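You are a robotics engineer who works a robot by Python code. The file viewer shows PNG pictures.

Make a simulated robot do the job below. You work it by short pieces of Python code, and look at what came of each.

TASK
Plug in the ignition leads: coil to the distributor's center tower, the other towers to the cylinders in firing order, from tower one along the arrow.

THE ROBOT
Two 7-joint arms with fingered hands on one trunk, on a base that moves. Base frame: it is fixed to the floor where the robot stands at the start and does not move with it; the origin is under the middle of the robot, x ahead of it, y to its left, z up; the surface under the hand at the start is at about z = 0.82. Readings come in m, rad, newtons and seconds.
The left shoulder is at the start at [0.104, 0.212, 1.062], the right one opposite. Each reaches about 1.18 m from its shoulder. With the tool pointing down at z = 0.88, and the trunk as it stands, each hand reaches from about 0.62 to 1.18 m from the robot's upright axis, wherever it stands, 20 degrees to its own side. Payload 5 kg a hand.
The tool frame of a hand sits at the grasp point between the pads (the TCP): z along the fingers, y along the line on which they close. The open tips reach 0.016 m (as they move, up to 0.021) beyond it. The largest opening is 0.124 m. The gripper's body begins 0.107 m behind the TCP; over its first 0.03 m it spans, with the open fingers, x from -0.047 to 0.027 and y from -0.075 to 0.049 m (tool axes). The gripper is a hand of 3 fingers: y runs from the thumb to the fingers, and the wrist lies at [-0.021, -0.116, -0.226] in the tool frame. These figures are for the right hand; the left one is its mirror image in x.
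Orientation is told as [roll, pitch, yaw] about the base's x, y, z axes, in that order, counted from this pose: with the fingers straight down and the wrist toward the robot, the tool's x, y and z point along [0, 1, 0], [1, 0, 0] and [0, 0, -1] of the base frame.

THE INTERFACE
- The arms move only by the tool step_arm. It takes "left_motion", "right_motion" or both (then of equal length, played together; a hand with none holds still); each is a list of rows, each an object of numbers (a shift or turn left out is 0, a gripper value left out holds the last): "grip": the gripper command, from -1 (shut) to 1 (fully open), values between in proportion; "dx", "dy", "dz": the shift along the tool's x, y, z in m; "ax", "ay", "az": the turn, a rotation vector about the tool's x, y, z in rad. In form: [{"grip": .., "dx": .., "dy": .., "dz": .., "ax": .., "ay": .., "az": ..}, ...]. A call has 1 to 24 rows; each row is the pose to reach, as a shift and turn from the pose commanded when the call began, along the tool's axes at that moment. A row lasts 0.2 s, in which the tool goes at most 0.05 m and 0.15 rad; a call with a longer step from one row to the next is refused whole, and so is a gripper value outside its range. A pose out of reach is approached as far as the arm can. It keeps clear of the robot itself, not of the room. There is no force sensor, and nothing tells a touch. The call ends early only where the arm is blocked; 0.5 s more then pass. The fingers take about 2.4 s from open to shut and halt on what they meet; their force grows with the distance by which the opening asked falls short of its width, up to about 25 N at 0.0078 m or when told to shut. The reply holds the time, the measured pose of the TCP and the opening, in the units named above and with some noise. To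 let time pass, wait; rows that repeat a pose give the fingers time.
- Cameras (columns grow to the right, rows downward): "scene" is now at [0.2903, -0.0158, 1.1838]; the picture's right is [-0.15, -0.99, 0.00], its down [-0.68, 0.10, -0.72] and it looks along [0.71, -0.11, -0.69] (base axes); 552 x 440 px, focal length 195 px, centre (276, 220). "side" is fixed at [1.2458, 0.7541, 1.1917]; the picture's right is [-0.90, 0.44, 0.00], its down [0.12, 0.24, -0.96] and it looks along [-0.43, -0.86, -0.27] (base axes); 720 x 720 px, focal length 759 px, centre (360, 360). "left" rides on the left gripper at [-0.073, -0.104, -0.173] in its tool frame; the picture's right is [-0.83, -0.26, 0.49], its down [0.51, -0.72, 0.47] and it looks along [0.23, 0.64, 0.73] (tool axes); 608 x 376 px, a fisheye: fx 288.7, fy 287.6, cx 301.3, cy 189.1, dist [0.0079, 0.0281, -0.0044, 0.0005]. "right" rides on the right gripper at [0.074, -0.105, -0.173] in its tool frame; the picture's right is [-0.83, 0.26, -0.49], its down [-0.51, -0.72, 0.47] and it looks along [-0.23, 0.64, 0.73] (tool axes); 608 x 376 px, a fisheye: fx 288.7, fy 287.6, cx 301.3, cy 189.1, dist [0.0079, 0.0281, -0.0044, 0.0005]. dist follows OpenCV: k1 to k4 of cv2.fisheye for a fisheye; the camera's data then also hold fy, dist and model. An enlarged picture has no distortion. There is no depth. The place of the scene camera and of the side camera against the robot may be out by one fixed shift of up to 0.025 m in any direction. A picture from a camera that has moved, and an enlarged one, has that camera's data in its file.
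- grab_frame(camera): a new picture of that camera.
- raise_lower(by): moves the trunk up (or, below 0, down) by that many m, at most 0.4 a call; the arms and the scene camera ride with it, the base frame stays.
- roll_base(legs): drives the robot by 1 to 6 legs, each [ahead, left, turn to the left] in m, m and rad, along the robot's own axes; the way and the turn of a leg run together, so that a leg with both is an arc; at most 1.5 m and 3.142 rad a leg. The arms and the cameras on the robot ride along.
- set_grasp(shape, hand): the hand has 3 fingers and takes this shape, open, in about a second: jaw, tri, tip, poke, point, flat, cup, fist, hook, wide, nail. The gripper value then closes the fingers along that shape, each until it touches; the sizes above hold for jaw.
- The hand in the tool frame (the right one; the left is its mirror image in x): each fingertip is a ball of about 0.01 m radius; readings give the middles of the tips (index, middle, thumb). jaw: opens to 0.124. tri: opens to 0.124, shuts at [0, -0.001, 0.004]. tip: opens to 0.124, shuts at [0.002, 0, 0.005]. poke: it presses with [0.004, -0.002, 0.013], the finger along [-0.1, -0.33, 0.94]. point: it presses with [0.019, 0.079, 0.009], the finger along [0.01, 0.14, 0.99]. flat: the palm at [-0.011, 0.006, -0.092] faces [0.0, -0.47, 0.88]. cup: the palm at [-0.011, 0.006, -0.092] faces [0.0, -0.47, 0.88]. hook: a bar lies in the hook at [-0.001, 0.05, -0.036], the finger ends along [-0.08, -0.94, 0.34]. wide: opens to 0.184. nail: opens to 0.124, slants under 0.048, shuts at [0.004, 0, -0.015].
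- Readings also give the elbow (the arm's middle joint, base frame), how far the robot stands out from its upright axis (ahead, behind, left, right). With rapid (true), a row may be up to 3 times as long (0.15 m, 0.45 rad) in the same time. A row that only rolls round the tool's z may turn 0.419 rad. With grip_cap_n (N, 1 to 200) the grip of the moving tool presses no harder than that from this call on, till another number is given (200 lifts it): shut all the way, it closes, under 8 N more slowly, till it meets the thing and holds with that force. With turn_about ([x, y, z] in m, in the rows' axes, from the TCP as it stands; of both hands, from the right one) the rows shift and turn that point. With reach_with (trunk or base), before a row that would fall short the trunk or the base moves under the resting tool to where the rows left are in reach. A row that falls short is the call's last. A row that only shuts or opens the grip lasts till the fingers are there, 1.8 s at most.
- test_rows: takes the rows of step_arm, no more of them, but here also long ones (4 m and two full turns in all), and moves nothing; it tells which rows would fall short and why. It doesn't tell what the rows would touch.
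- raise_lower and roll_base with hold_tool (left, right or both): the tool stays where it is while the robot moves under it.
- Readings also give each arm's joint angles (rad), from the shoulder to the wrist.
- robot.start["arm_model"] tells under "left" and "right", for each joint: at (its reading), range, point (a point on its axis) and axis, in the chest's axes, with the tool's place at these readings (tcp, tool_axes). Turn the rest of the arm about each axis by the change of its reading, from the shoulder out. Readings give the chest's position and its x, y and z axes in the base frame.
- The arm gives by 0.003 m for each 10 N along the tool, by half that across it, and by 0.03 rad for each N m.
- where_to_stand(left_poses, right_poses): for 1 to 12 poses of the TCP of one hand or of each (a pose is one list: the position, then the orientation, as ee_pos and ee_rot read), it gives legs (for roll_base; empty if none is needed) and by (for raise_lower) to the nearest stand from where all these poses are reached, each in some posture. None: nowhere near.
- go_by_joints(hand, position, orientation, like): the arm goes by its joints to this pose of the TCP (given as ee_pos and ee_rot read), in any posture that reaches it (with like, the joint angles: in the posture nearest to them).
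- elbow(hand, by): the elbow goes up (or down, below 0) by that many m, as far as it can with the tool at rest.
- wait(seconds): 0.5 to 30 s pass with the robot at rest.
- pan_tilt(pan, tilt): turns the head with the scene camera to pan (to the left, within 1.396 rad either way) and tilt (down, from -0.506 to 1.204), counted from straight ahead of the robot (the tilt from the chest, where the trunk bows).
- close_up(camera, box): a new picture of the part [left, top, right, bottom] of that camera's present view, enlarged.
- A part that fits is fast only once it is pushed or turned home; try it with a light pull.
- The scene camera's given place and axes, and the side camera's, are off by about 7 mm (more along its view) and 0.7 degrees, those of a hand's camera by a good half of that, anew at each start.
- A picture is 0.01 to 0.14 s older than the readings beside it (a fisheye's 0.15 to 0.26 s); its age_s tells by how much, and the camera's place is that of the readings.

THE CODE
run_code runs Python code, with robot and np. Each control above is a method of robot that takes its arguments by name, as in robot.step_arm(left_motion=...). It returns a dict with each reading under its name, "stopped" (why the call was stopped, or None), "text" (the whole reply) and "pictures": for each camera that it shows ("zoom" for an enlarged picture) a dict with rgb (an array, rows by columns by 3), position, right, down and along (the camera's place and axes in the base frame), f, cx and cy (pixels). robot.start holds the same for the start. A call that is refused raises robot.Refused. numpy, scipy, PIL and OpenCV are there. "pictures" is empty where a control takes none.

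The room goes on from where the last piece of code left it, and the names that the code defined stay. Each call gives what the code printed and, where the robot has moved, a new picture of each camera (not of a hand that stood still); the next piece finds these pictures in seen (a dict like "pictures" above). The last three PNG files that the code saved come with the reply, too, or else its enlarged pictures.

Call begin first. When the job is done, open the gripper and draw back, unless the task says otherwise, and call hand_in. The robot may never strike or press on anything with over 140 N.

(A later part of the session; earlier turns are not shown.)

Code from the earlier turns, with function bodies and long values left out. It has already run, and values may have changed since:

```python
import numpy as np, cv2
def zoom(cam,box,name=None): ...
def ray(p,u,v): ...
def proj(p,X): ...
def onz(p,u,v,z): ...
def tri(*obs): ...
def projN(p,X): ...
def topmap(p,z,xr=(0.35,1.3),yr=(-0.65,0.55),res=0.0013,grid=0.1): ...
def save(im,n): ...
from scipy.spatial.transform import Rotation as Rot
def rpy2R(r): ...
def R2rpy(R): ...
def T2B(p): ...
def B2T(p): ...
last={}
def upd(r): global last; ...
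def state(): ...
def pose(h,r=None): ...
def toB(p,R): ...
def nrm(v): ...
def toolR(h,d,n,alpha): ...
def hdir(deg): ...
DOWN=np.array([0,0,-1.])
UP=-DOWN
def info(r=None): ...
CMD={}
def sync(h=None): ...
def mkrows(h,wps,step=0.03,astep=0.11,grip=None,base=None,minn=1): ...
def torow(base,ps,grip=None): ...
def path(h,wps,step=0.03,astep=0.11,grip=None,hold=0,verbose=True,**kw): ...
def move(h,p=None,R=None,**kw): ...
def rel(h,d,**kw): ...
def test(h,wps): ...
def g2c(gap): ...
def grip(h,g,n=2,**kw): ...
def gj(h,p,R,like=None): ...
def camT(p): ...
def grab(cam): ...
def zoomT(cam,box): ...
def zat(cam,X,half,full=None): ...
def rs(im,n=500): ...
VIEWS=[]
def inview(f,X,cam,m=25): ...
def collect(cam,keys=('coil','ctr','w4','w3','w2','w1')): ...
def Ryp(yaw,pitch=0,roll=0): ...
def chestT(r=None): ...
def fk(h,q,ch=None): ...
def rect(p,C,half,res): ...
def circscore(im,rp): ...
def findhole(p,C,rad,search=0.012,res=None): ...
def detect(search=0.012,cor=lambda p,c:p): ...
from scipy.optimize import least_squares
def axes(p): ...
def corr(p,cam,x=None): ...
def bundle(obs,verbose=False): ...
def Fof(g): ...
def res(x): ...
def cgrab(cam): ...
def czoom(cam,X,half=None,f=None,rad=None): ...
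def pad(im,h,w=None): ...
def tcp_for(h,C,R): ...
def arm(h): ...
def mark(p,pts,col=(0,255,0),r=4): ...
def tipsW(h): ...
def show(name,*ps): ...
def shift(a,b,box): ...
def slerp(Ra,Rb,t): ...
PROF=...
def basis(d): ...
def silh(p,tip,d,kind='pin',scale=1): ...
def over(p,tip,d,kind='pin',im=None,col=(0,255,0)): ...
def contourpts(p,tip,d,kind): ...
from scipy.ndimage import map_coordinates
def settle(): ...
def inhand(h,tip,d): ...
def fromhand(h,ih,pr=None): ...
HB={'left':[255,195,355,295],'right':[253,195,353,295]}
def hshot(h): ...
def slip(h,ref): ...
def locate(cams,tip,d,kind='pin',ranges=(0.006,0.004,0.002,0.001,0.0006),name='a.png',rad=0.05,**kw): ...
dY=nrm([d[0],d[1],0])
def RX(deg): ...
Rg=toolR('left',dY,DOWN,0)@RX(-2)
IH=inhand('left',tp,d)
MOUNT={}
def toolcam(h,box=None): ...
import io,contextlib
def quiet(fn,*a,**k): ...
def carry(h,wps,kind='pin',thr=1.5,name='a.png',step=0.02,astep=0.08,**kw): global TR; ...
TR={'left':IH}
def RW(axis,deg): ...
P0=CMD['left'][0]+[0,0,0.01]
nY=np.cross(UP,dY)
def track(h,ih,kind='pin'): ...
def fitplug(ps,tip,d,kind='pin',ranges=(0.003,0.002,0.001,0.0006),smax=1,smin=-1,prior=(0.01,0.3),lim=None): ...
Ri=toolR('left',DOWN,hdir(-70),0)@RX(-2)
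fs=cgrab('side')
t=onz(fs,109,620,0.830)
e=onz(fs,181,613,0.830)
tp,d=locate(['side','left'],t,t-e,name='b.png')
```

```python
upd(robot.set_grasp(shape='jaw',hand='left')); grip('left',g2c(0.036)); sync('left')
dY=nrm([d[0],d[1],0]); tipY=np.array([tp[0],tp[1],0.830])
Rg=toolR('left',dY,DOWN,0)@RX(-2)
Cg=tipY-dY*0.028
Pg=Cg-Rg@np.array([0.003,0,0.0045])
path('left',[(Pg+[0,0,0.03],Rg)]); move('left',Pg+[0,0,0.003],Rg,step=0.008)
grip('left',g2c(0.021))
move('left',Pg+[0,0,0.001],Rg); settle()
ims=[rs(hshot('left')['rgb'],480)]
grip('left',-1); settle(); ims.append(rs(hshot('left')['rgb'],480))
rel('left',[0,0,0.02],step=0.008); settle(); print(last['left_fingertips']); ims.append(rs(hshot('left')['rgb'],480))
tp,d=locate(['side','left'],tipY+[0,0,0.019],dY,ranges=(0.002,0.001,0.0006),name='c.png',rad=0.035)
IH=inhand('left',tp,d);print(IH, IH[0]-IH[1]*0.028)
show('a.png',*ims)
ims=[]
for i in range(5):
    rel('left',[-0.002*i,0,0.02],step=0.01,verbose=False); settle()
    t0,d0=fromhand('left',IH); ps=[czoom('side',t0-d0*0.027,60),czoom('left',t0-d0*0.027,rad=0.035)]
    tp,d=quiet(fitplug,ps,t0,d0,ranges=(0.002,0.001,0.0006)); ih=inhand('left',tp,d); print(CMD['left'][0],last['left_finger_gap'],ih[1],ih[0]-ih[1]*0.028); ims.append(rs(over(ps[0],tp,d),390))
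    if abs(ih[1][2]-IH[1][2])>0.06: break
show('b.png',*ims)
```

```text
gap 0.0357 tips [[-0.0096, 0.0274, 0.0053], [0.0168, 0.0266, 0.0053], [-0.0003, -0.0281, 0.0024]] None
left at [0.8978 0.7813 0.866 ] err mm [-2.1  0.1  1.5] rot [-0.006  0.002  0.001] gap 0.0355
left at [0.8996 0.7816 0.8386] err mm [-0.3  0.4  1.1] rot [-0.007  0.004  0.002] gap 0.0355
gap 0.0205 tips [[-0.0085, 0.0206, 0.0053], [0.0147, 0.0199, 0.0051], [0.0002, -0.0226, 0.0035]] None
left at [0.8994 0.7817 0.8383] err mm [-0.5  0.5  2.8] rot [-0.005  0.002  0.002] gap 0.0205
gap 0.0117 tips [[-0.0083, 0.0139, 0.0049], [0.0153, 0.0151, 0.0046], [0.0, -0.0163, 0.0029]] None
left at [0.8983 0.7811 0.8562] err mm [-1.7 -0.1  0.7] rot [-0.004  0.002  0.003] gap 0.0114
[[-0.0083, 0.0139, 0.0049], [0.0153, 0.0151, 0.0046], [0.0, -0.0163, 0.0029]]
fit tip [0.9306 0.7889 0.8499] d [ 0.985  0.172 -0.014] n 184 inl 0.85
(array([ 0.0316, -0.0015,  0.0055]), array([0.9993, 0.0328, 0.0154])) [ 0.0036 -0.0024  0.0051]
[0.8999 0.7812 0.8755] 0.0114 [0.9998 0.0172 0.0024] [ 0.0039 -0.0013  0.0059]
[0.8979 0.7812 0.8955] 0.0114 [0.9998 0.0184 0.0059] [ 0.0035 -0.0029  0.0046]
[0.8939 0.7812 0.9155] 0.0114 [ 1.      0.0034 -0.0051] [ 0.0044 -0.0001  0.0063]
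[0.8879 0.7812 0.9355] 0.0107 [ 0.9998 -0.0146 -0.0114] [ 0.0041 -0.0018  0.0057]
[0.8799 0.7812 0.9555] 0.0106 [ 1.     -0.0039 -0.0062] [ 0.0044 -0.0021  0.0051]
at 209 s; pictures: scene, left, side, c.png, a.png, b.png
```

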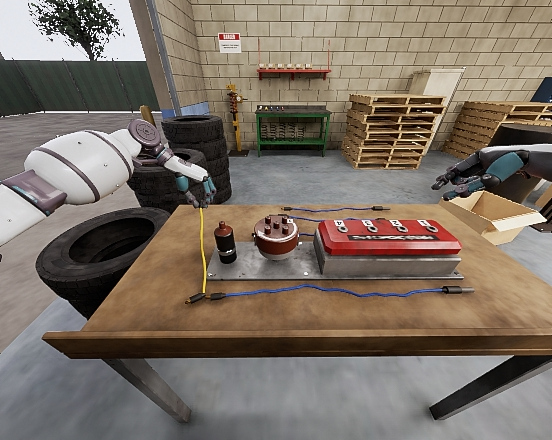

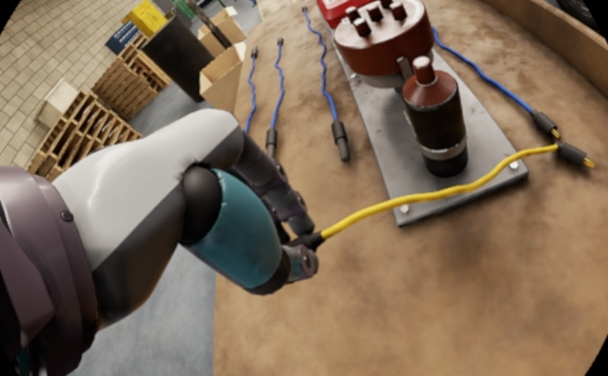

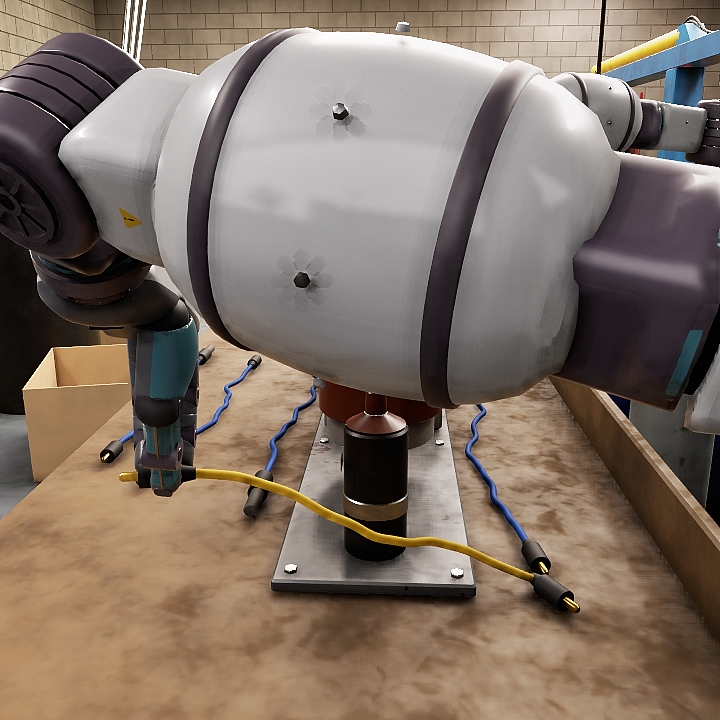

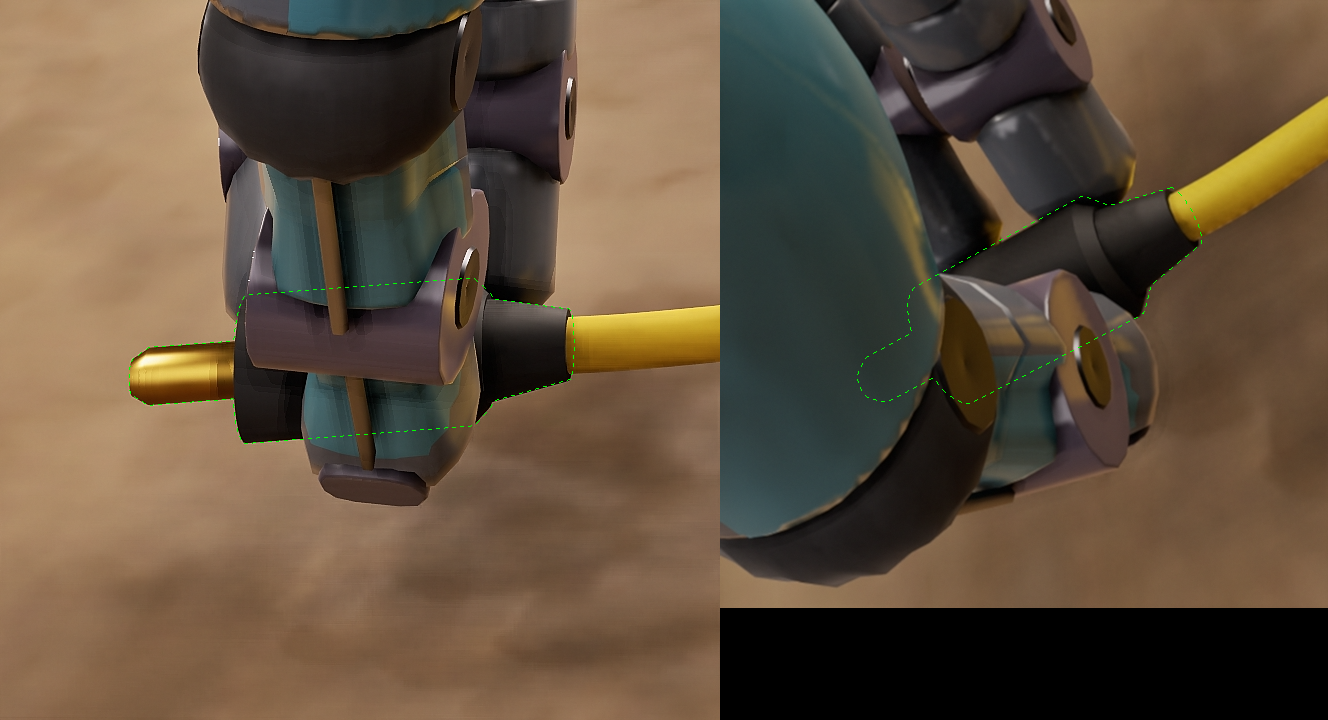

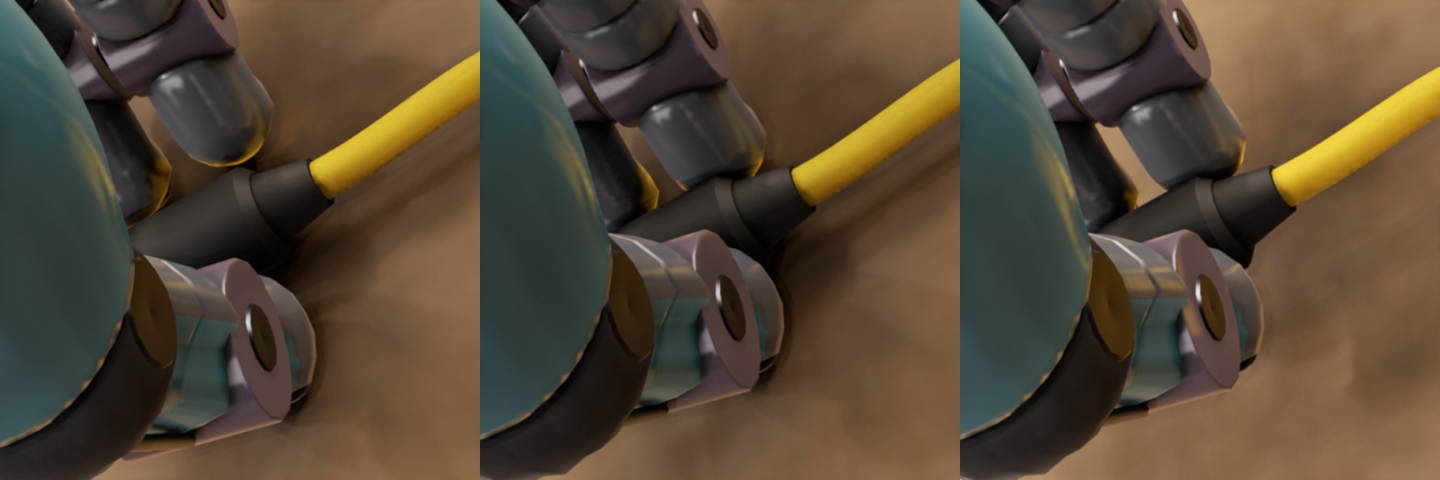

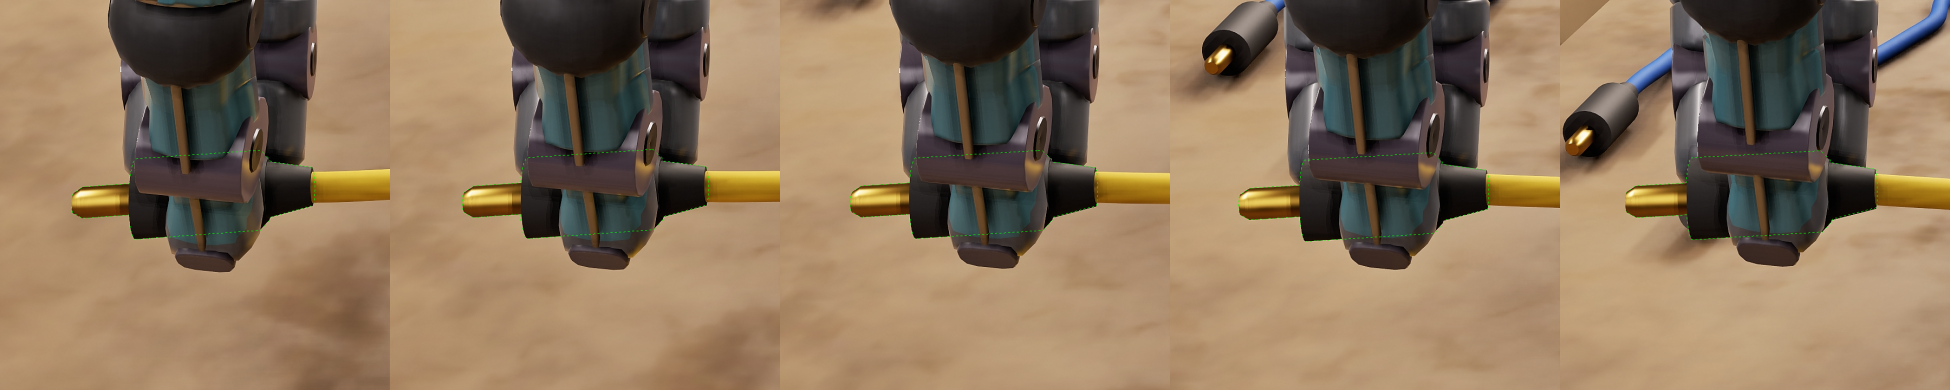

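```python
TR['left']=IH
def carry(h,wps,kind='pin',thr=1.5,name='a.png',step=0.02,astep=0.08,**kw):
    ih,u0,im=track(h,TR[h],kind); TR[h]=ih; ims=[rs(im,320)]; g0=last[h+'_finger_gap']; good=True
    for p,R in wps:
        ok=move(h,p,R,step=step,astep=astep,verbose=False,**kw); settle()
        P=fk(h,last[h+'_joint angles'])[2]
        ih,u,im=track(h,TR[h],kind); TR[h]=ih; ims.append(rs(im,320))
        print(np.round(p,3),'gap',last[h+'_finger_gap'],'tail',(u-u0).round(1),'tips',(np.array(last[h+'_fingertips'])*1000).round().astype(int).tolist(),'elb',P[3].round(2),'wr',P[5].round(2))
        if not ok or np.linalg.norm(u-u0)>thr or abs(last[h+'_finger_gap']-g0)>0.003: print('STOP'); good=False; break
    while len(ims)>6 and len(ims)%6: ims.append(ims[0]*0)
    save(np.vstack([np.hstack(ims[i:i+6]) for i in range(0,len(ims),6)]),name)
    return good
Pa=CMD['left'][0].copy(); Pb=np.array([0.82,0.765,0.985])
carry('left',[(Pa+(Pb-Pa)*t/0.55,slerp(Rg,Ri,t)) for t in np.arange(0.05,0.56,0.05)],thr=1.3)
```

```text
[0.874 0.78  0.958] gap 0.0106 tail [-0.   0.1] tips [[-8, 14, 5], [16, 14, 5], [0, -17, 3]] elb [0.44 1.02 1.1 ] wr [0.87 0.92 1.17]
[0.869 0.778 0.961] gap 0.0106 tail [0.  0.3] tips [[-8, 14, 5], [16, 14, 5], [0, -17, 3]] elb [0.44 1.02 1.09] wr [0.87 0.94 1.16]
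[0.864 0.777 0.964] gap 0.0106 tail [-0.   1.5] tips [[-9, 13, 5], [15, 14, 5], [0, -17, 3]] elb [0.43 1.03 1.08] wr [0.86 0.95 1.15]
STOP
at 216 s; pictures: scene, left, side, a.png
```

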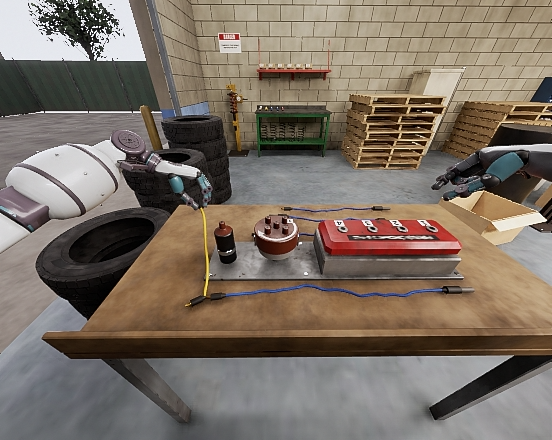

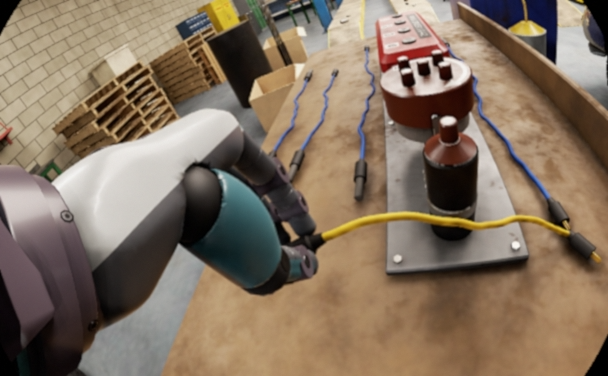

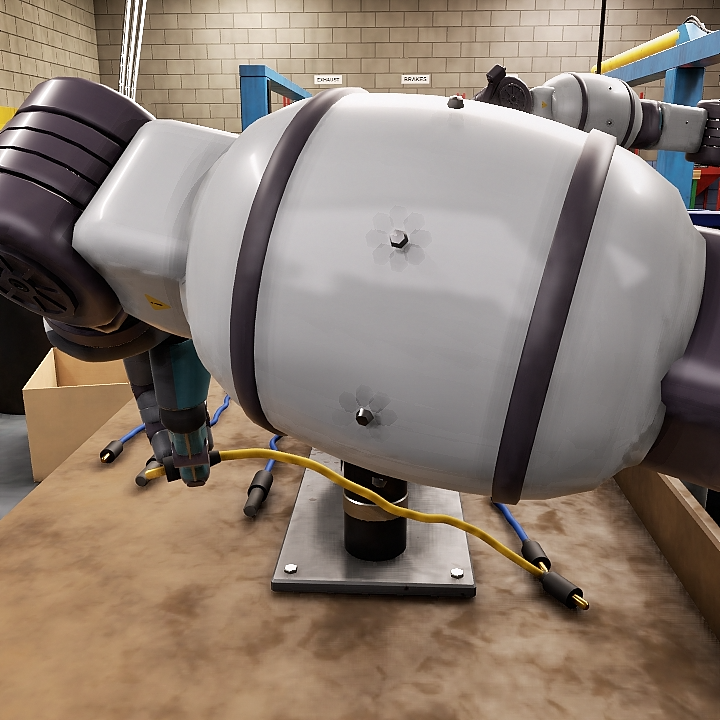

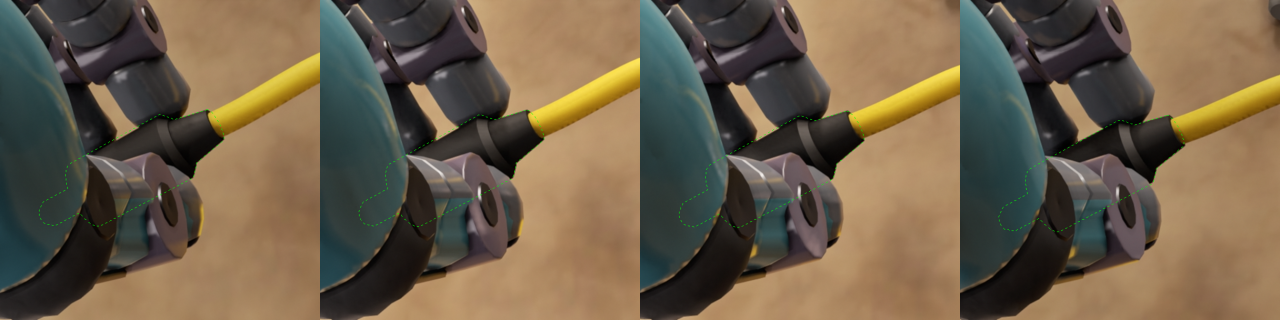

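```python
ims=[]
for w in (0,3):
    if w: upd(robot.wait(seconds=w))
    t0,d0=fromhand('left',IH); ps=[czoom('side',t0-d0*0.027,60),czoom('left',t0-d0*0.027,rad=0.035),czoom('scene',t0-d0*0.027,46)]
    tp,d=fitplug(ps[:2],t0,d0,ranges=(0.003,0.002,0.001,0.0006)); ih=inhand('left',tp,d); print(last['left_finger_gap'],last['left_fingertips'],ih[1],ih[0]-ih[1]*0.028)
    show('a%d.png'%w,*[over(p,tp,d) for p in ps])
```

```text
fit tip [0.8915 0.7923 0.9532] d [ 0.881  0.465 -0.08 ] n 173 inl 0.91
0.0106 [[-0.0092, 0.0133, 0.0051], [0.0152, 0.0138, 0.0049], [0.0001, -0.0171, 0.0026]] [ 0.9894 -0.0731 -0.1253] [ 0.0054 -0.0026  0.0069]
fit tip [0.8899 0.7859 0.9519] d [ 0.928  0.03  -0.371] n 104 inl 0.72
0.0 [[-0.0116, 0.0041, 0.004], [0.0148, 0.0021, 0.0041], [0.0003, -0.005, 0.0022]] [0.9247 0.2719 0.2665] [ 0.0035 -0.0075 -0.0011]
at 228 s; pictures: scene, left, side, a0.png, a3.png
```

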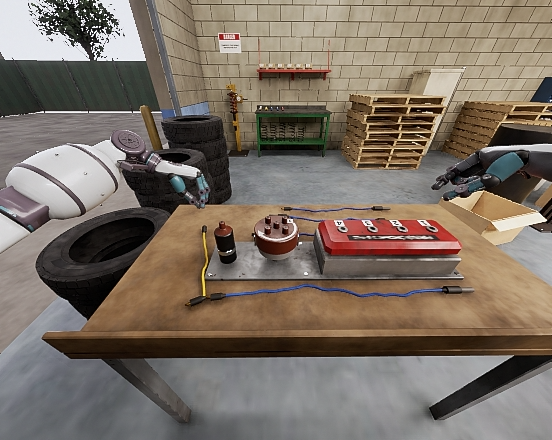

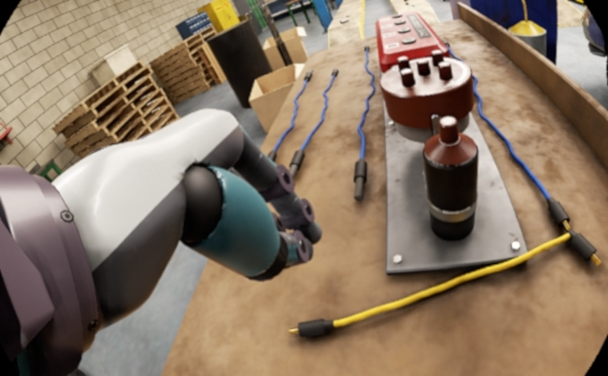

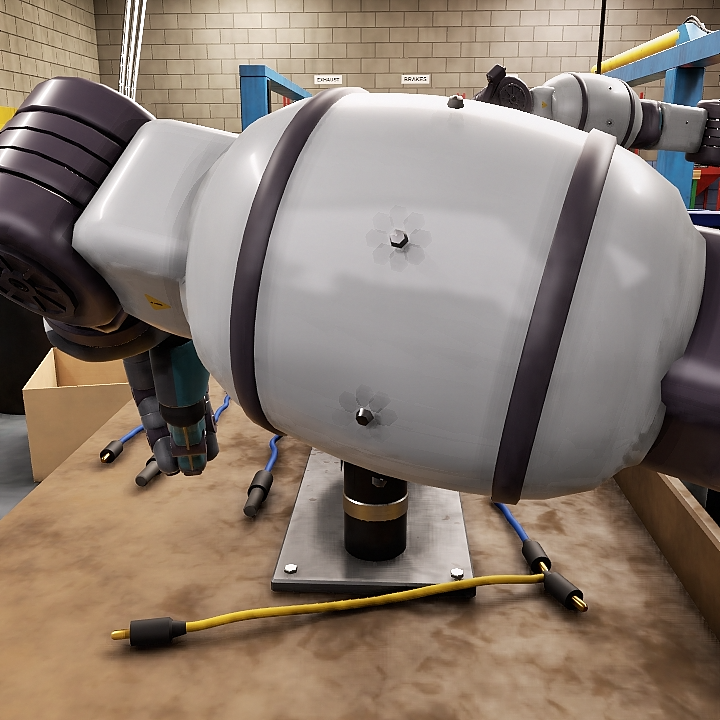

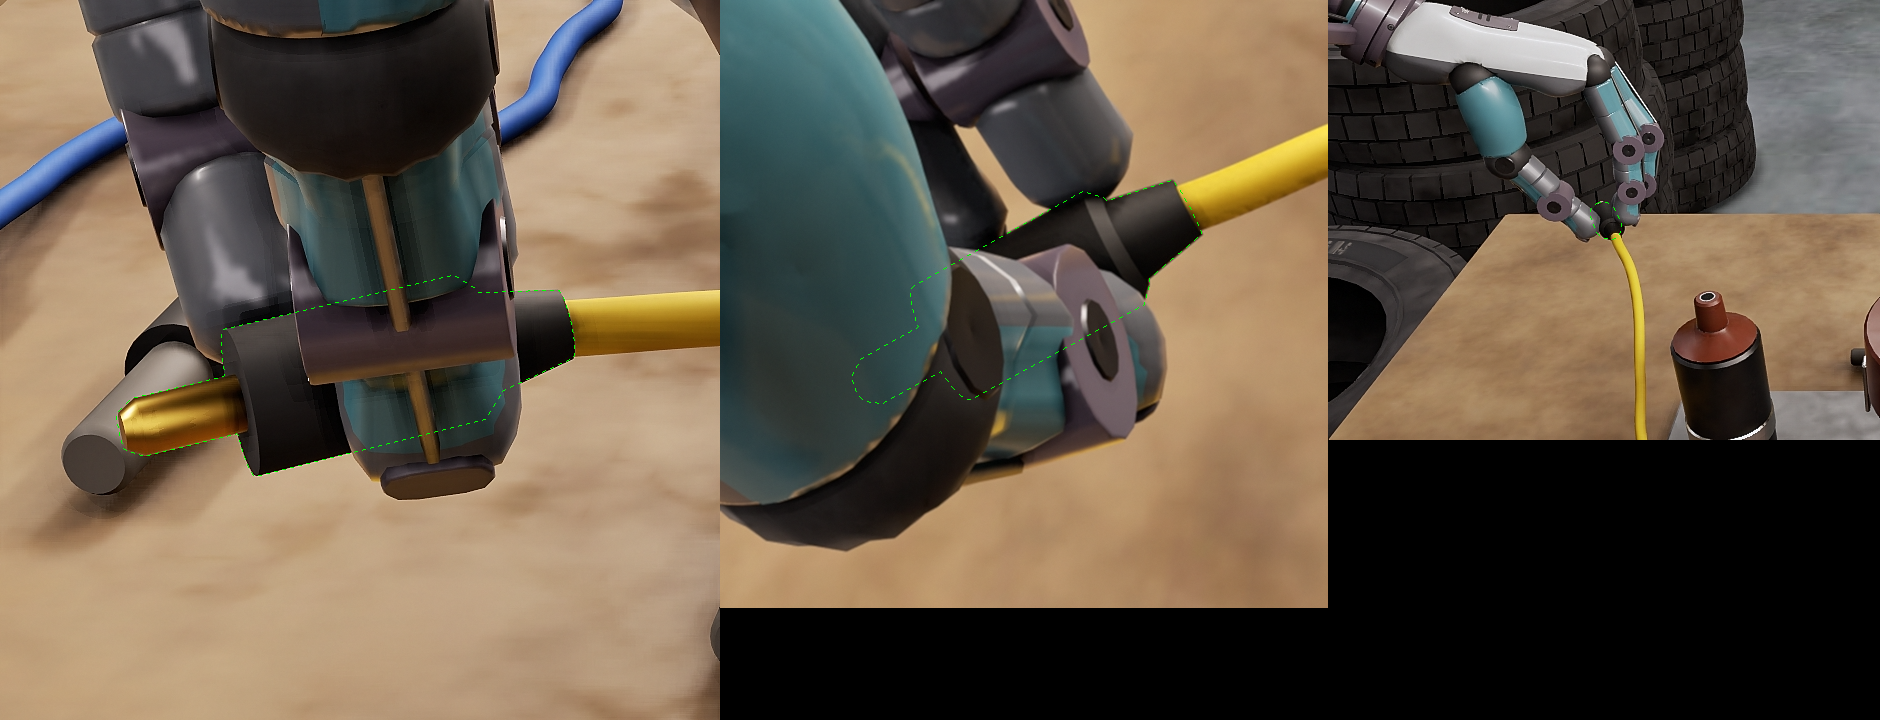

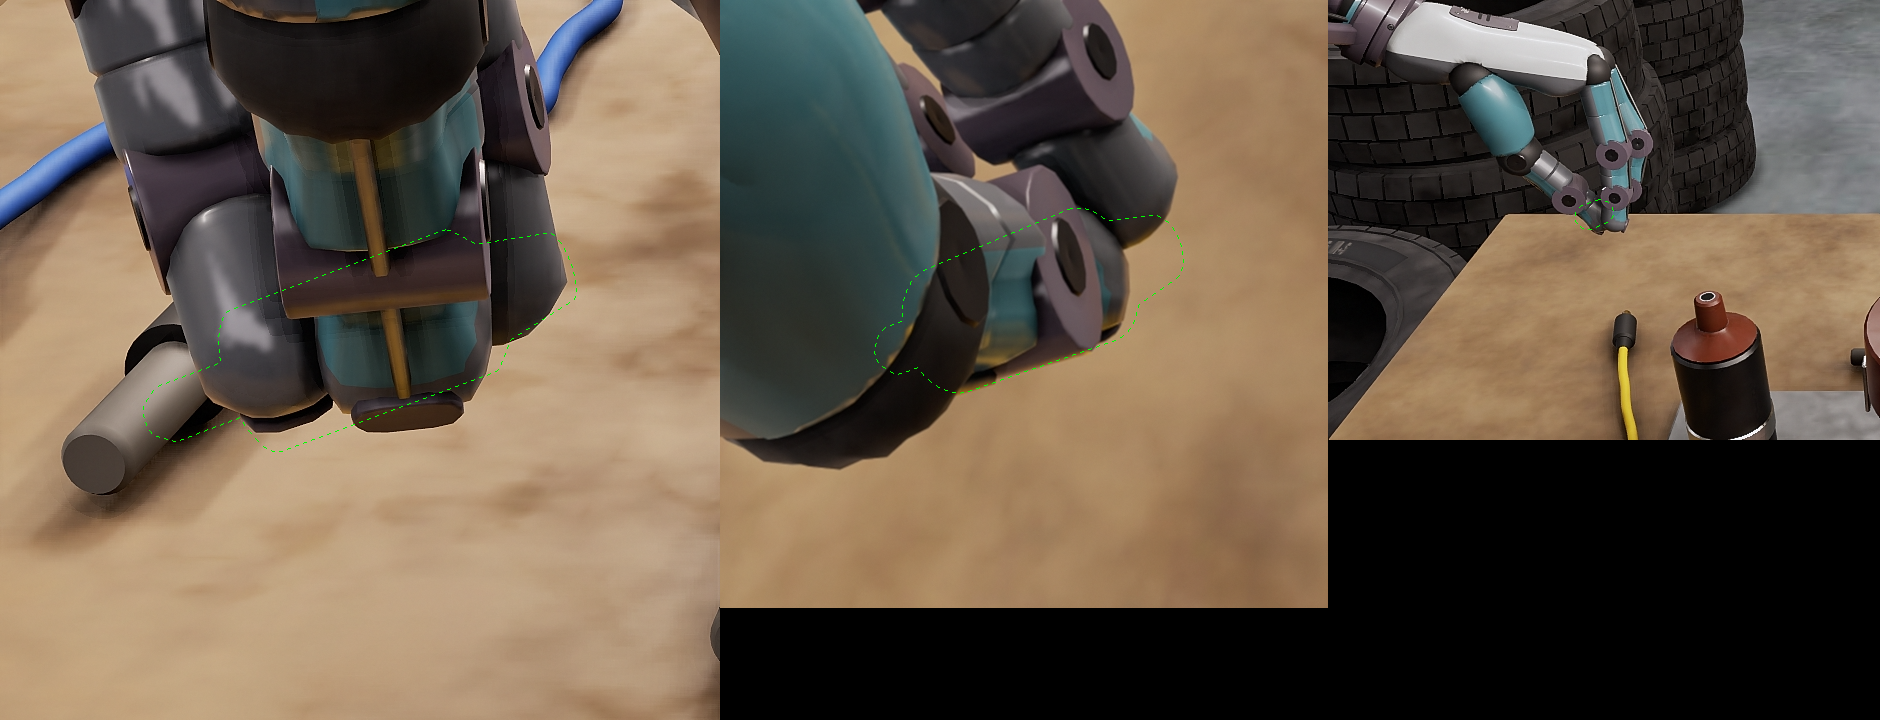

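```python
move('left',[0.88,0.81,0.95],Rg,grip=g2c(0.036)); settle()
fs=cgrab('side'); t=onz(fs,112,635,0.830); e=onz(fs,186,627,0.830)
tp,d=locate(['side','left'],t,t-e,name=None)
dY=nrm([d[0],d[1],0]); tipY=np.array([tp[0],tp[1],0.830])
Rg=toolR('left',dY,DOWN,0)@RX(-2)
Cg=tipY-dY*0.028
Pg=Cg-Rg@np.array([0.003,0,0.0045])
path('left',[(Pg+[0,0,0.03],Rg)]); move('left',Pg+[0,0,0.003],Rg,step=0.008)
grip('left',g2c(0.022)); move('left',Pg+[0,0,0.0018],Rg); settle()
ims=[hshot('left')['rgb']]
for cap in (1,3,8,16,200):
    grip('left',-1,n=6,grip_cap_n=cap); upd(robot.wait(seconds=1.5)); print(cap,last['left_finger_gap'],last['left_fingertips']); ims.append(hshot('left')['rgb'])
class P_: pass
for im in ims:
    a={'rgb':ims[0]};b={'rgb':im}
    print('thumb',shift(a,b,(280,340,370,470)),'index',shift(a,b,(200,20,300,130)),'tail',shift(a,b,(370,190,440,260)))
save(np.vstack([np.hstack(ims[:3]),np.hstack(ims[3:])]),'a.png')
```

```text
left at [0.8795 0.8094 0.9511] err mm [-0.5 -0.6  1.1] rot [-0.002  0.007 -0.004] gap 0.0335
fit tip [0.921  0.8072 0.8314] d [ 0.973  0.23  -0.001] n 283 inl 0.89
left at [0.8879 0.7983 0.8655] err mm [-2.9 -1.9  1. ] rot [-0.003  0.003 -0.004] gap 0.0339
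left at [0.889  0.7995 0.8385] err mm [-1.8 -0.7  1. ] rot [-0.003  0.003 -0.004] gap 0.0339
gap 0.0227 tips [[-0.0083, 0.0199, 0.0053], [0.015, 0.0206, 0.0051], [-0.0003, -0.0224, 0.0037]] None
left at [0.889  0.7998 0.8381] err mm [-1.8 -0.4  1.8] rot [-0.001  0.005 -0.001] gap 0.0199
gap 0.0158 tips [[-0.0095, 0.0154, 0.0055], [0.0149, 0.0158, 0.0051], [0.0003, -0.02, 0.0027]] None
1 0.0158 [[-0.0095, 0.0154, 0.0055], [0.0149, 0.0158, 0.0051], [0.0003, -0.02, 0.0027]]
gap 0.0125 tips [[-0.0083, 0.0149, 0.0063], [0.0149, 0.0153, 0.0054], [-0.0004, -0.0185, 0.0036]] None
3 0.0125 [[-0.0083, 0.0149, 0.0063], [0.0149, 0.0153, 0.0054], [-0.0004, -0.0185, 0.0036]]
gap 0.0113 tips [[-0.0091, 0.0144, 0.006], [0.0157, 0.0152, 0.0049], [-0.0004, -0.0183, 0.0033]] None
8 0.0113 [[-0.0091, 0.0144, 0.006], [0.0157, 0.0152, 0.0049], [-0.0004, -0.0183, 0.0033]]
gap 0.012 tips [[-0.0086, 0.0124, 0.0049], [0.0162, 0.0135, 0.0054], [-0.0004, -0.0183, 0.0033]] None
16 0.012 [[-0.0086, 0.0124, 0.0049], [0.0162, 0.0135, 0.0054], [-0.0004, -0.0183, 0.0033]]
gap 0.0093 tips [[-0.0086, 0.0124, 0.0049], [0.0154, 0.0132, 0.005], [0.0001, -0.0166, 0.0026]] None
200 0.0093 [[-0.0086, 0.0124, 0.0049], [0.0154, 0.0132, 0.005], [0.0001, -0.0166, 0.0026]]
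thumb (0, 0, 1.0) index (0, 0, 1.0) tail (0, 0, 1.0)
thumb (-4, -10, 0.98) index (10, 31, 0.98) tail (4, 17, 1.0)
thumb (-6, -18, 0.94) index (14, 38, 0.96) tail (6, 18, 1.0)
thumb (-7, -26, 0.97) index (13, 42, 0.96) tail (4, 15, 1.0)
thumb (-10, -26, 0.96) index (15, 40, 0.96) tail (4, 18, 1.0)
thumb (-12, -38, 0.88) index (19, 42, 0.9) tail (7, 17, 1.0)
at 249 s; pictures: scene, left, side, a.png
```

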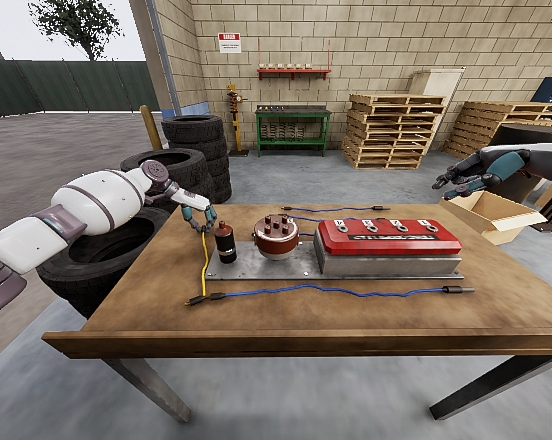

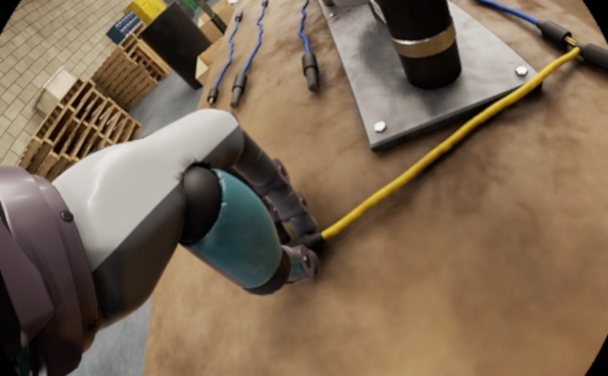

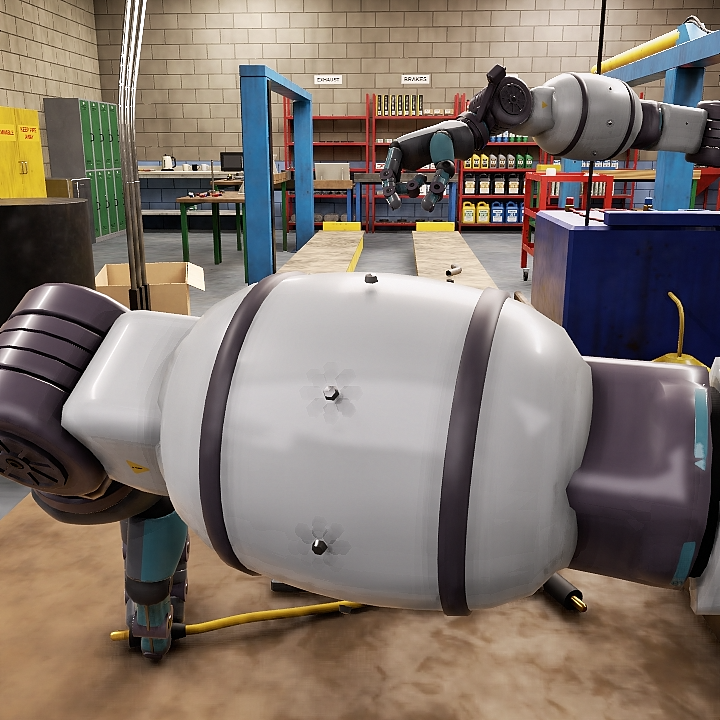

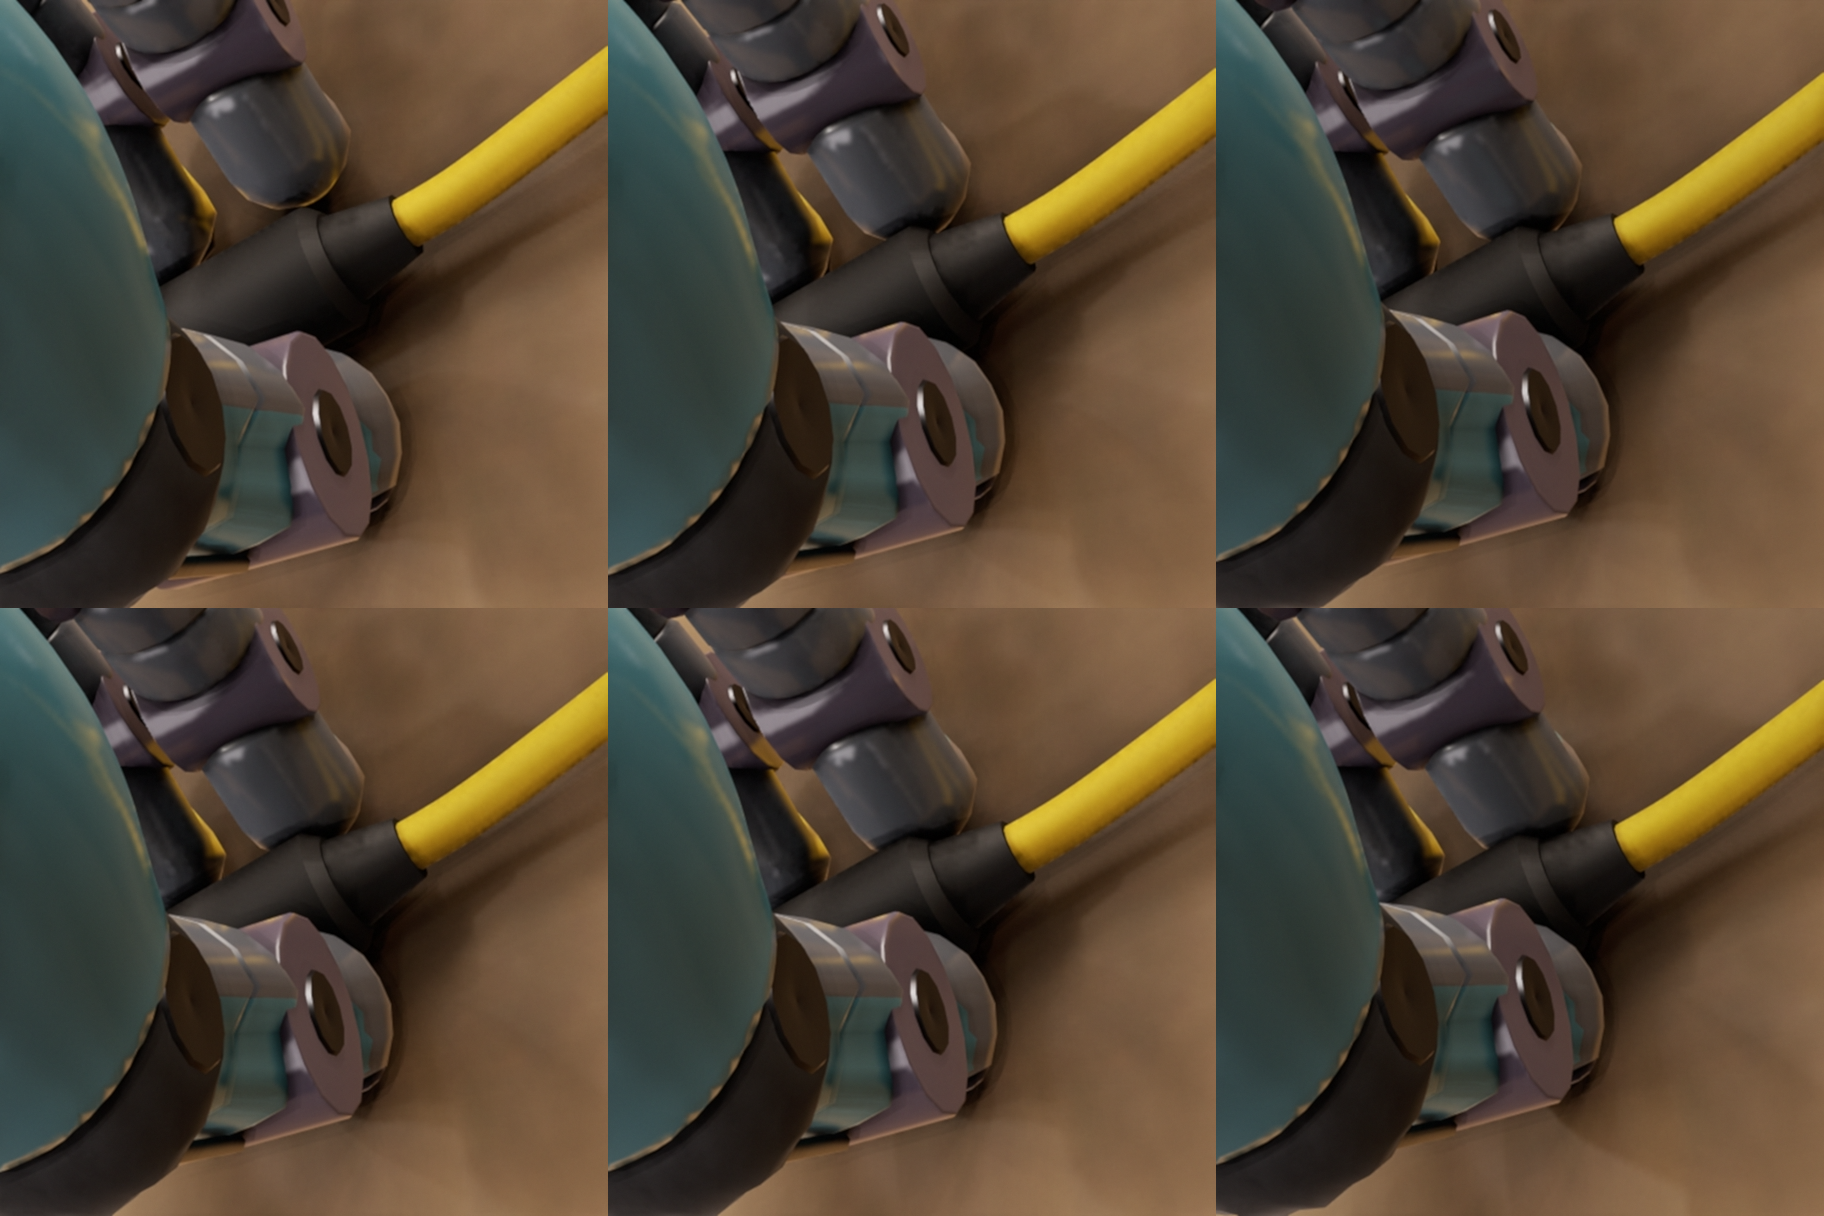

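```python
def frame(h,d,z):
    d=nrm(d); z=nrm(np.array(z,float)-d*(np.array(z,float)@d)); x=d if h=='left' else -d
    return np.stack([x,np.cross(z,x),z],1)
def dpitch(az,el): return np.cos(np.radians(el))*hdir(az)+np.sin(np.radians(el))*UP
az=np.degrees(np.arctan2(dY[1],dY[0])); print(az)
anchor=np.array([0.595,0.73,0.83])
def at(el_ch,r=0.31,a=az): return anchor+r*dpitch(a,el_ch)
W1=[(Pg+[0,0,0.02],Rg)]
for ch,el in [(12,15),(22,35),(35,52),(50,68),(62,80)]:
    W1.append((at(ch),toolR('left',dpitch(az,el),DOWN,0)))
Pt=at(62); print(Pt)
W2=[(Pt+[0,0,0.01],frame('left',dpitch(az,82),hdir(a))) for a in (-15,-45,-70)]
W3=[(Pt+[0.0,0,0.01+dz],frame('left',dpitch(20,el),hdir(-70))) for el,dz in [(60,0),(30,0),(0,0),(-30,-0.01),(-60,-0.03),(-90,-0.05)]]
print(test('left',W1+W2+W3))
```

```text
13.27580382279203
[0.7366 0.7634 1.1037]
every row is in reach
left fingertips at the last pose, as now bent (base frame): [[1.029, 0.296, 1.074], [1.029, 0.295, 1.05], [0.999, 0.303, 1.066]]
at 249 s; pictures: scene, side
```

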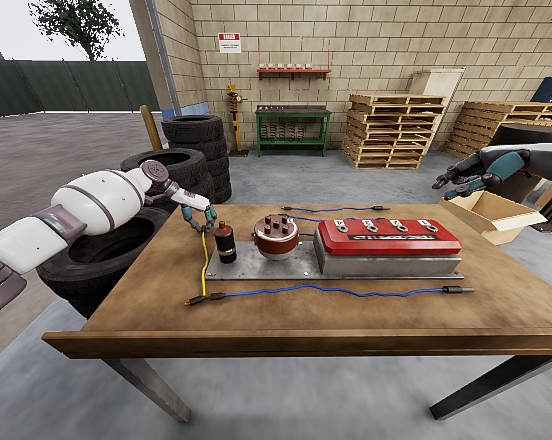

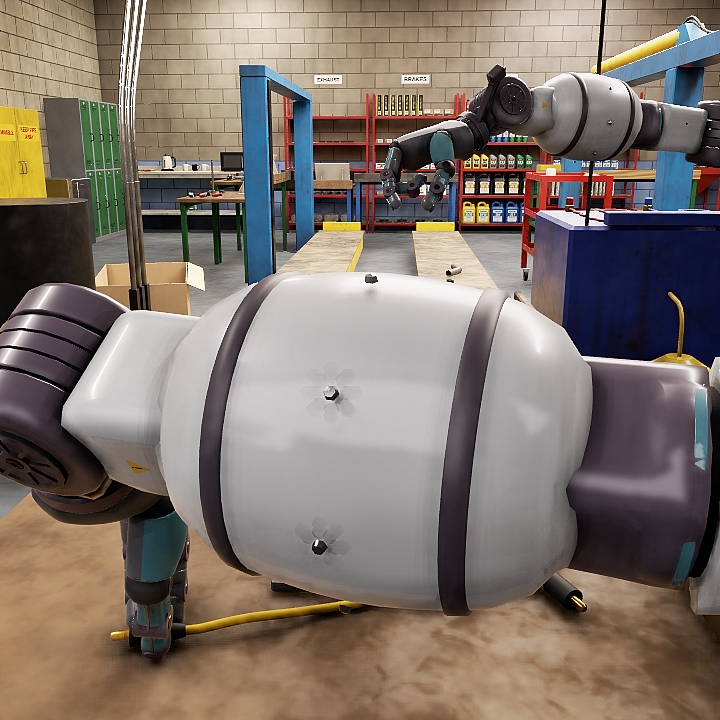

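```python
grip('left',g2c(0.021)); move('left',Pg+[0,0,0.0002]+dY*0.0,Rg); grip('left',-1); settle()
rel('left',[0,0,0.015],step=0.008); settle()
tp,d=locate(['side','left'],tipY+[0,0,0.013],dY,ranges=(0.003,0.002,0.001,0.0006),name=None,rad=0.035)
IH=inhand('left',tp,d);print(IH, IH[0]-IH[1]*0.028); TR['left']=IH
ok=carry('left',W1[1:]+W2,thr=1.5)
```

```text
gap 0.023 tips [[-0.0087, 0.0192, 0.0061], [0.0147, 0.0204, 0.0048], [0.0, -0.0238, 0.0031]] None
left at [0.8888 0.7996 0.8379] err mm [-2.  -0.6  3.2] rot [0.001 0.003 0.001] gap 0.0201
gap 0.0107 tips [[-0.0093, 0.0122, 0.0048], [0.016, 0.0125, 0.0034], [0.0004, -0.018, 0.0026]] None
left at [0.889  0.8002 0.8492] err mm [-1.8 -0.1 -0.5] rot [-0.002  0.003 -0.004] gap 0.0092
fit tip [0.9229 0.8086 0.8415] d [ 0.983  0.177 -0.056] n 169 inl 0.79
(array([ 0.0332, -0.0011,  0.0082]), array([0.997 , 0.0515, 0.0575])) [ 0.0052 -0.0025  0.0066]
[0.89  0.8   0.894] gap 0.0093 tail [-0.  -0.1] tips [[-8, 13, 5], [16, 13, 5], [0, -18, 4]] elb [0.41 1.05 1.08] wr [0.83 0.91 1.12]
[0.875 0.796 0.946] gap 0.0093 tail [-0.1 -0.1] tips [[-8, 13, 5], [16, 13, 5], [0, -18, 4]] elb [0.36 1.1  1.09] wr [0.74 0.89 1.14]
[0.842 0.788 1.008] gap 0.0098 tail [-0.1 -0. ] tips [[-8, 13, 5], [16, 11, 4], [0, -18, 4]] elb [0.31 1.13 1.1 ] wr [0.66 0.87 1.17]
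[0.789 0.776 1.067] gap 0.0089 tail [-0.2 -0.1] tips [[-8, 13, 5], [16, 11, 4], [0, -18, 4]] elb [0.26 1.15 1.1 ] wr [0.57 0.84 1.17]
[0.737 0.763 1.104] gap 0.0089 tail [-0.  0.] tips [[-8, 13, 5], [16, 11, 4], [0, -18, 4]] elb [0.22 1.17 1.11] wr [0.5  0.83 1.17]
[0.737 0.763 1.114] gap 0.009 tail [-0.1  0.2] tips [[-8, 12, 5], [15, 12, 4], [0, -18, 3]] elb [0.2  1.14 0.98] wr [0.55 0.94 1.16]
[0.737 0.763 1.114] gap 0.0082 tail [0.2 0.6] tips [[-9, 14, 5], [15, 12, 4], [0, -18, 3]] elb [0.28 1.07 0.93] wr [0.66 1.01 1.14]
[0.737 0.763 1.114] gap 0.0095 tail [-0.4  0.8] tips [[-9, 14, 5], [16, 12, 4], [0, -17, 3]] elb [0.37 1.02 0.94] wr [0.77 1.02 1.12]
at 274 s; pictures: scene, left, side, a.png
```

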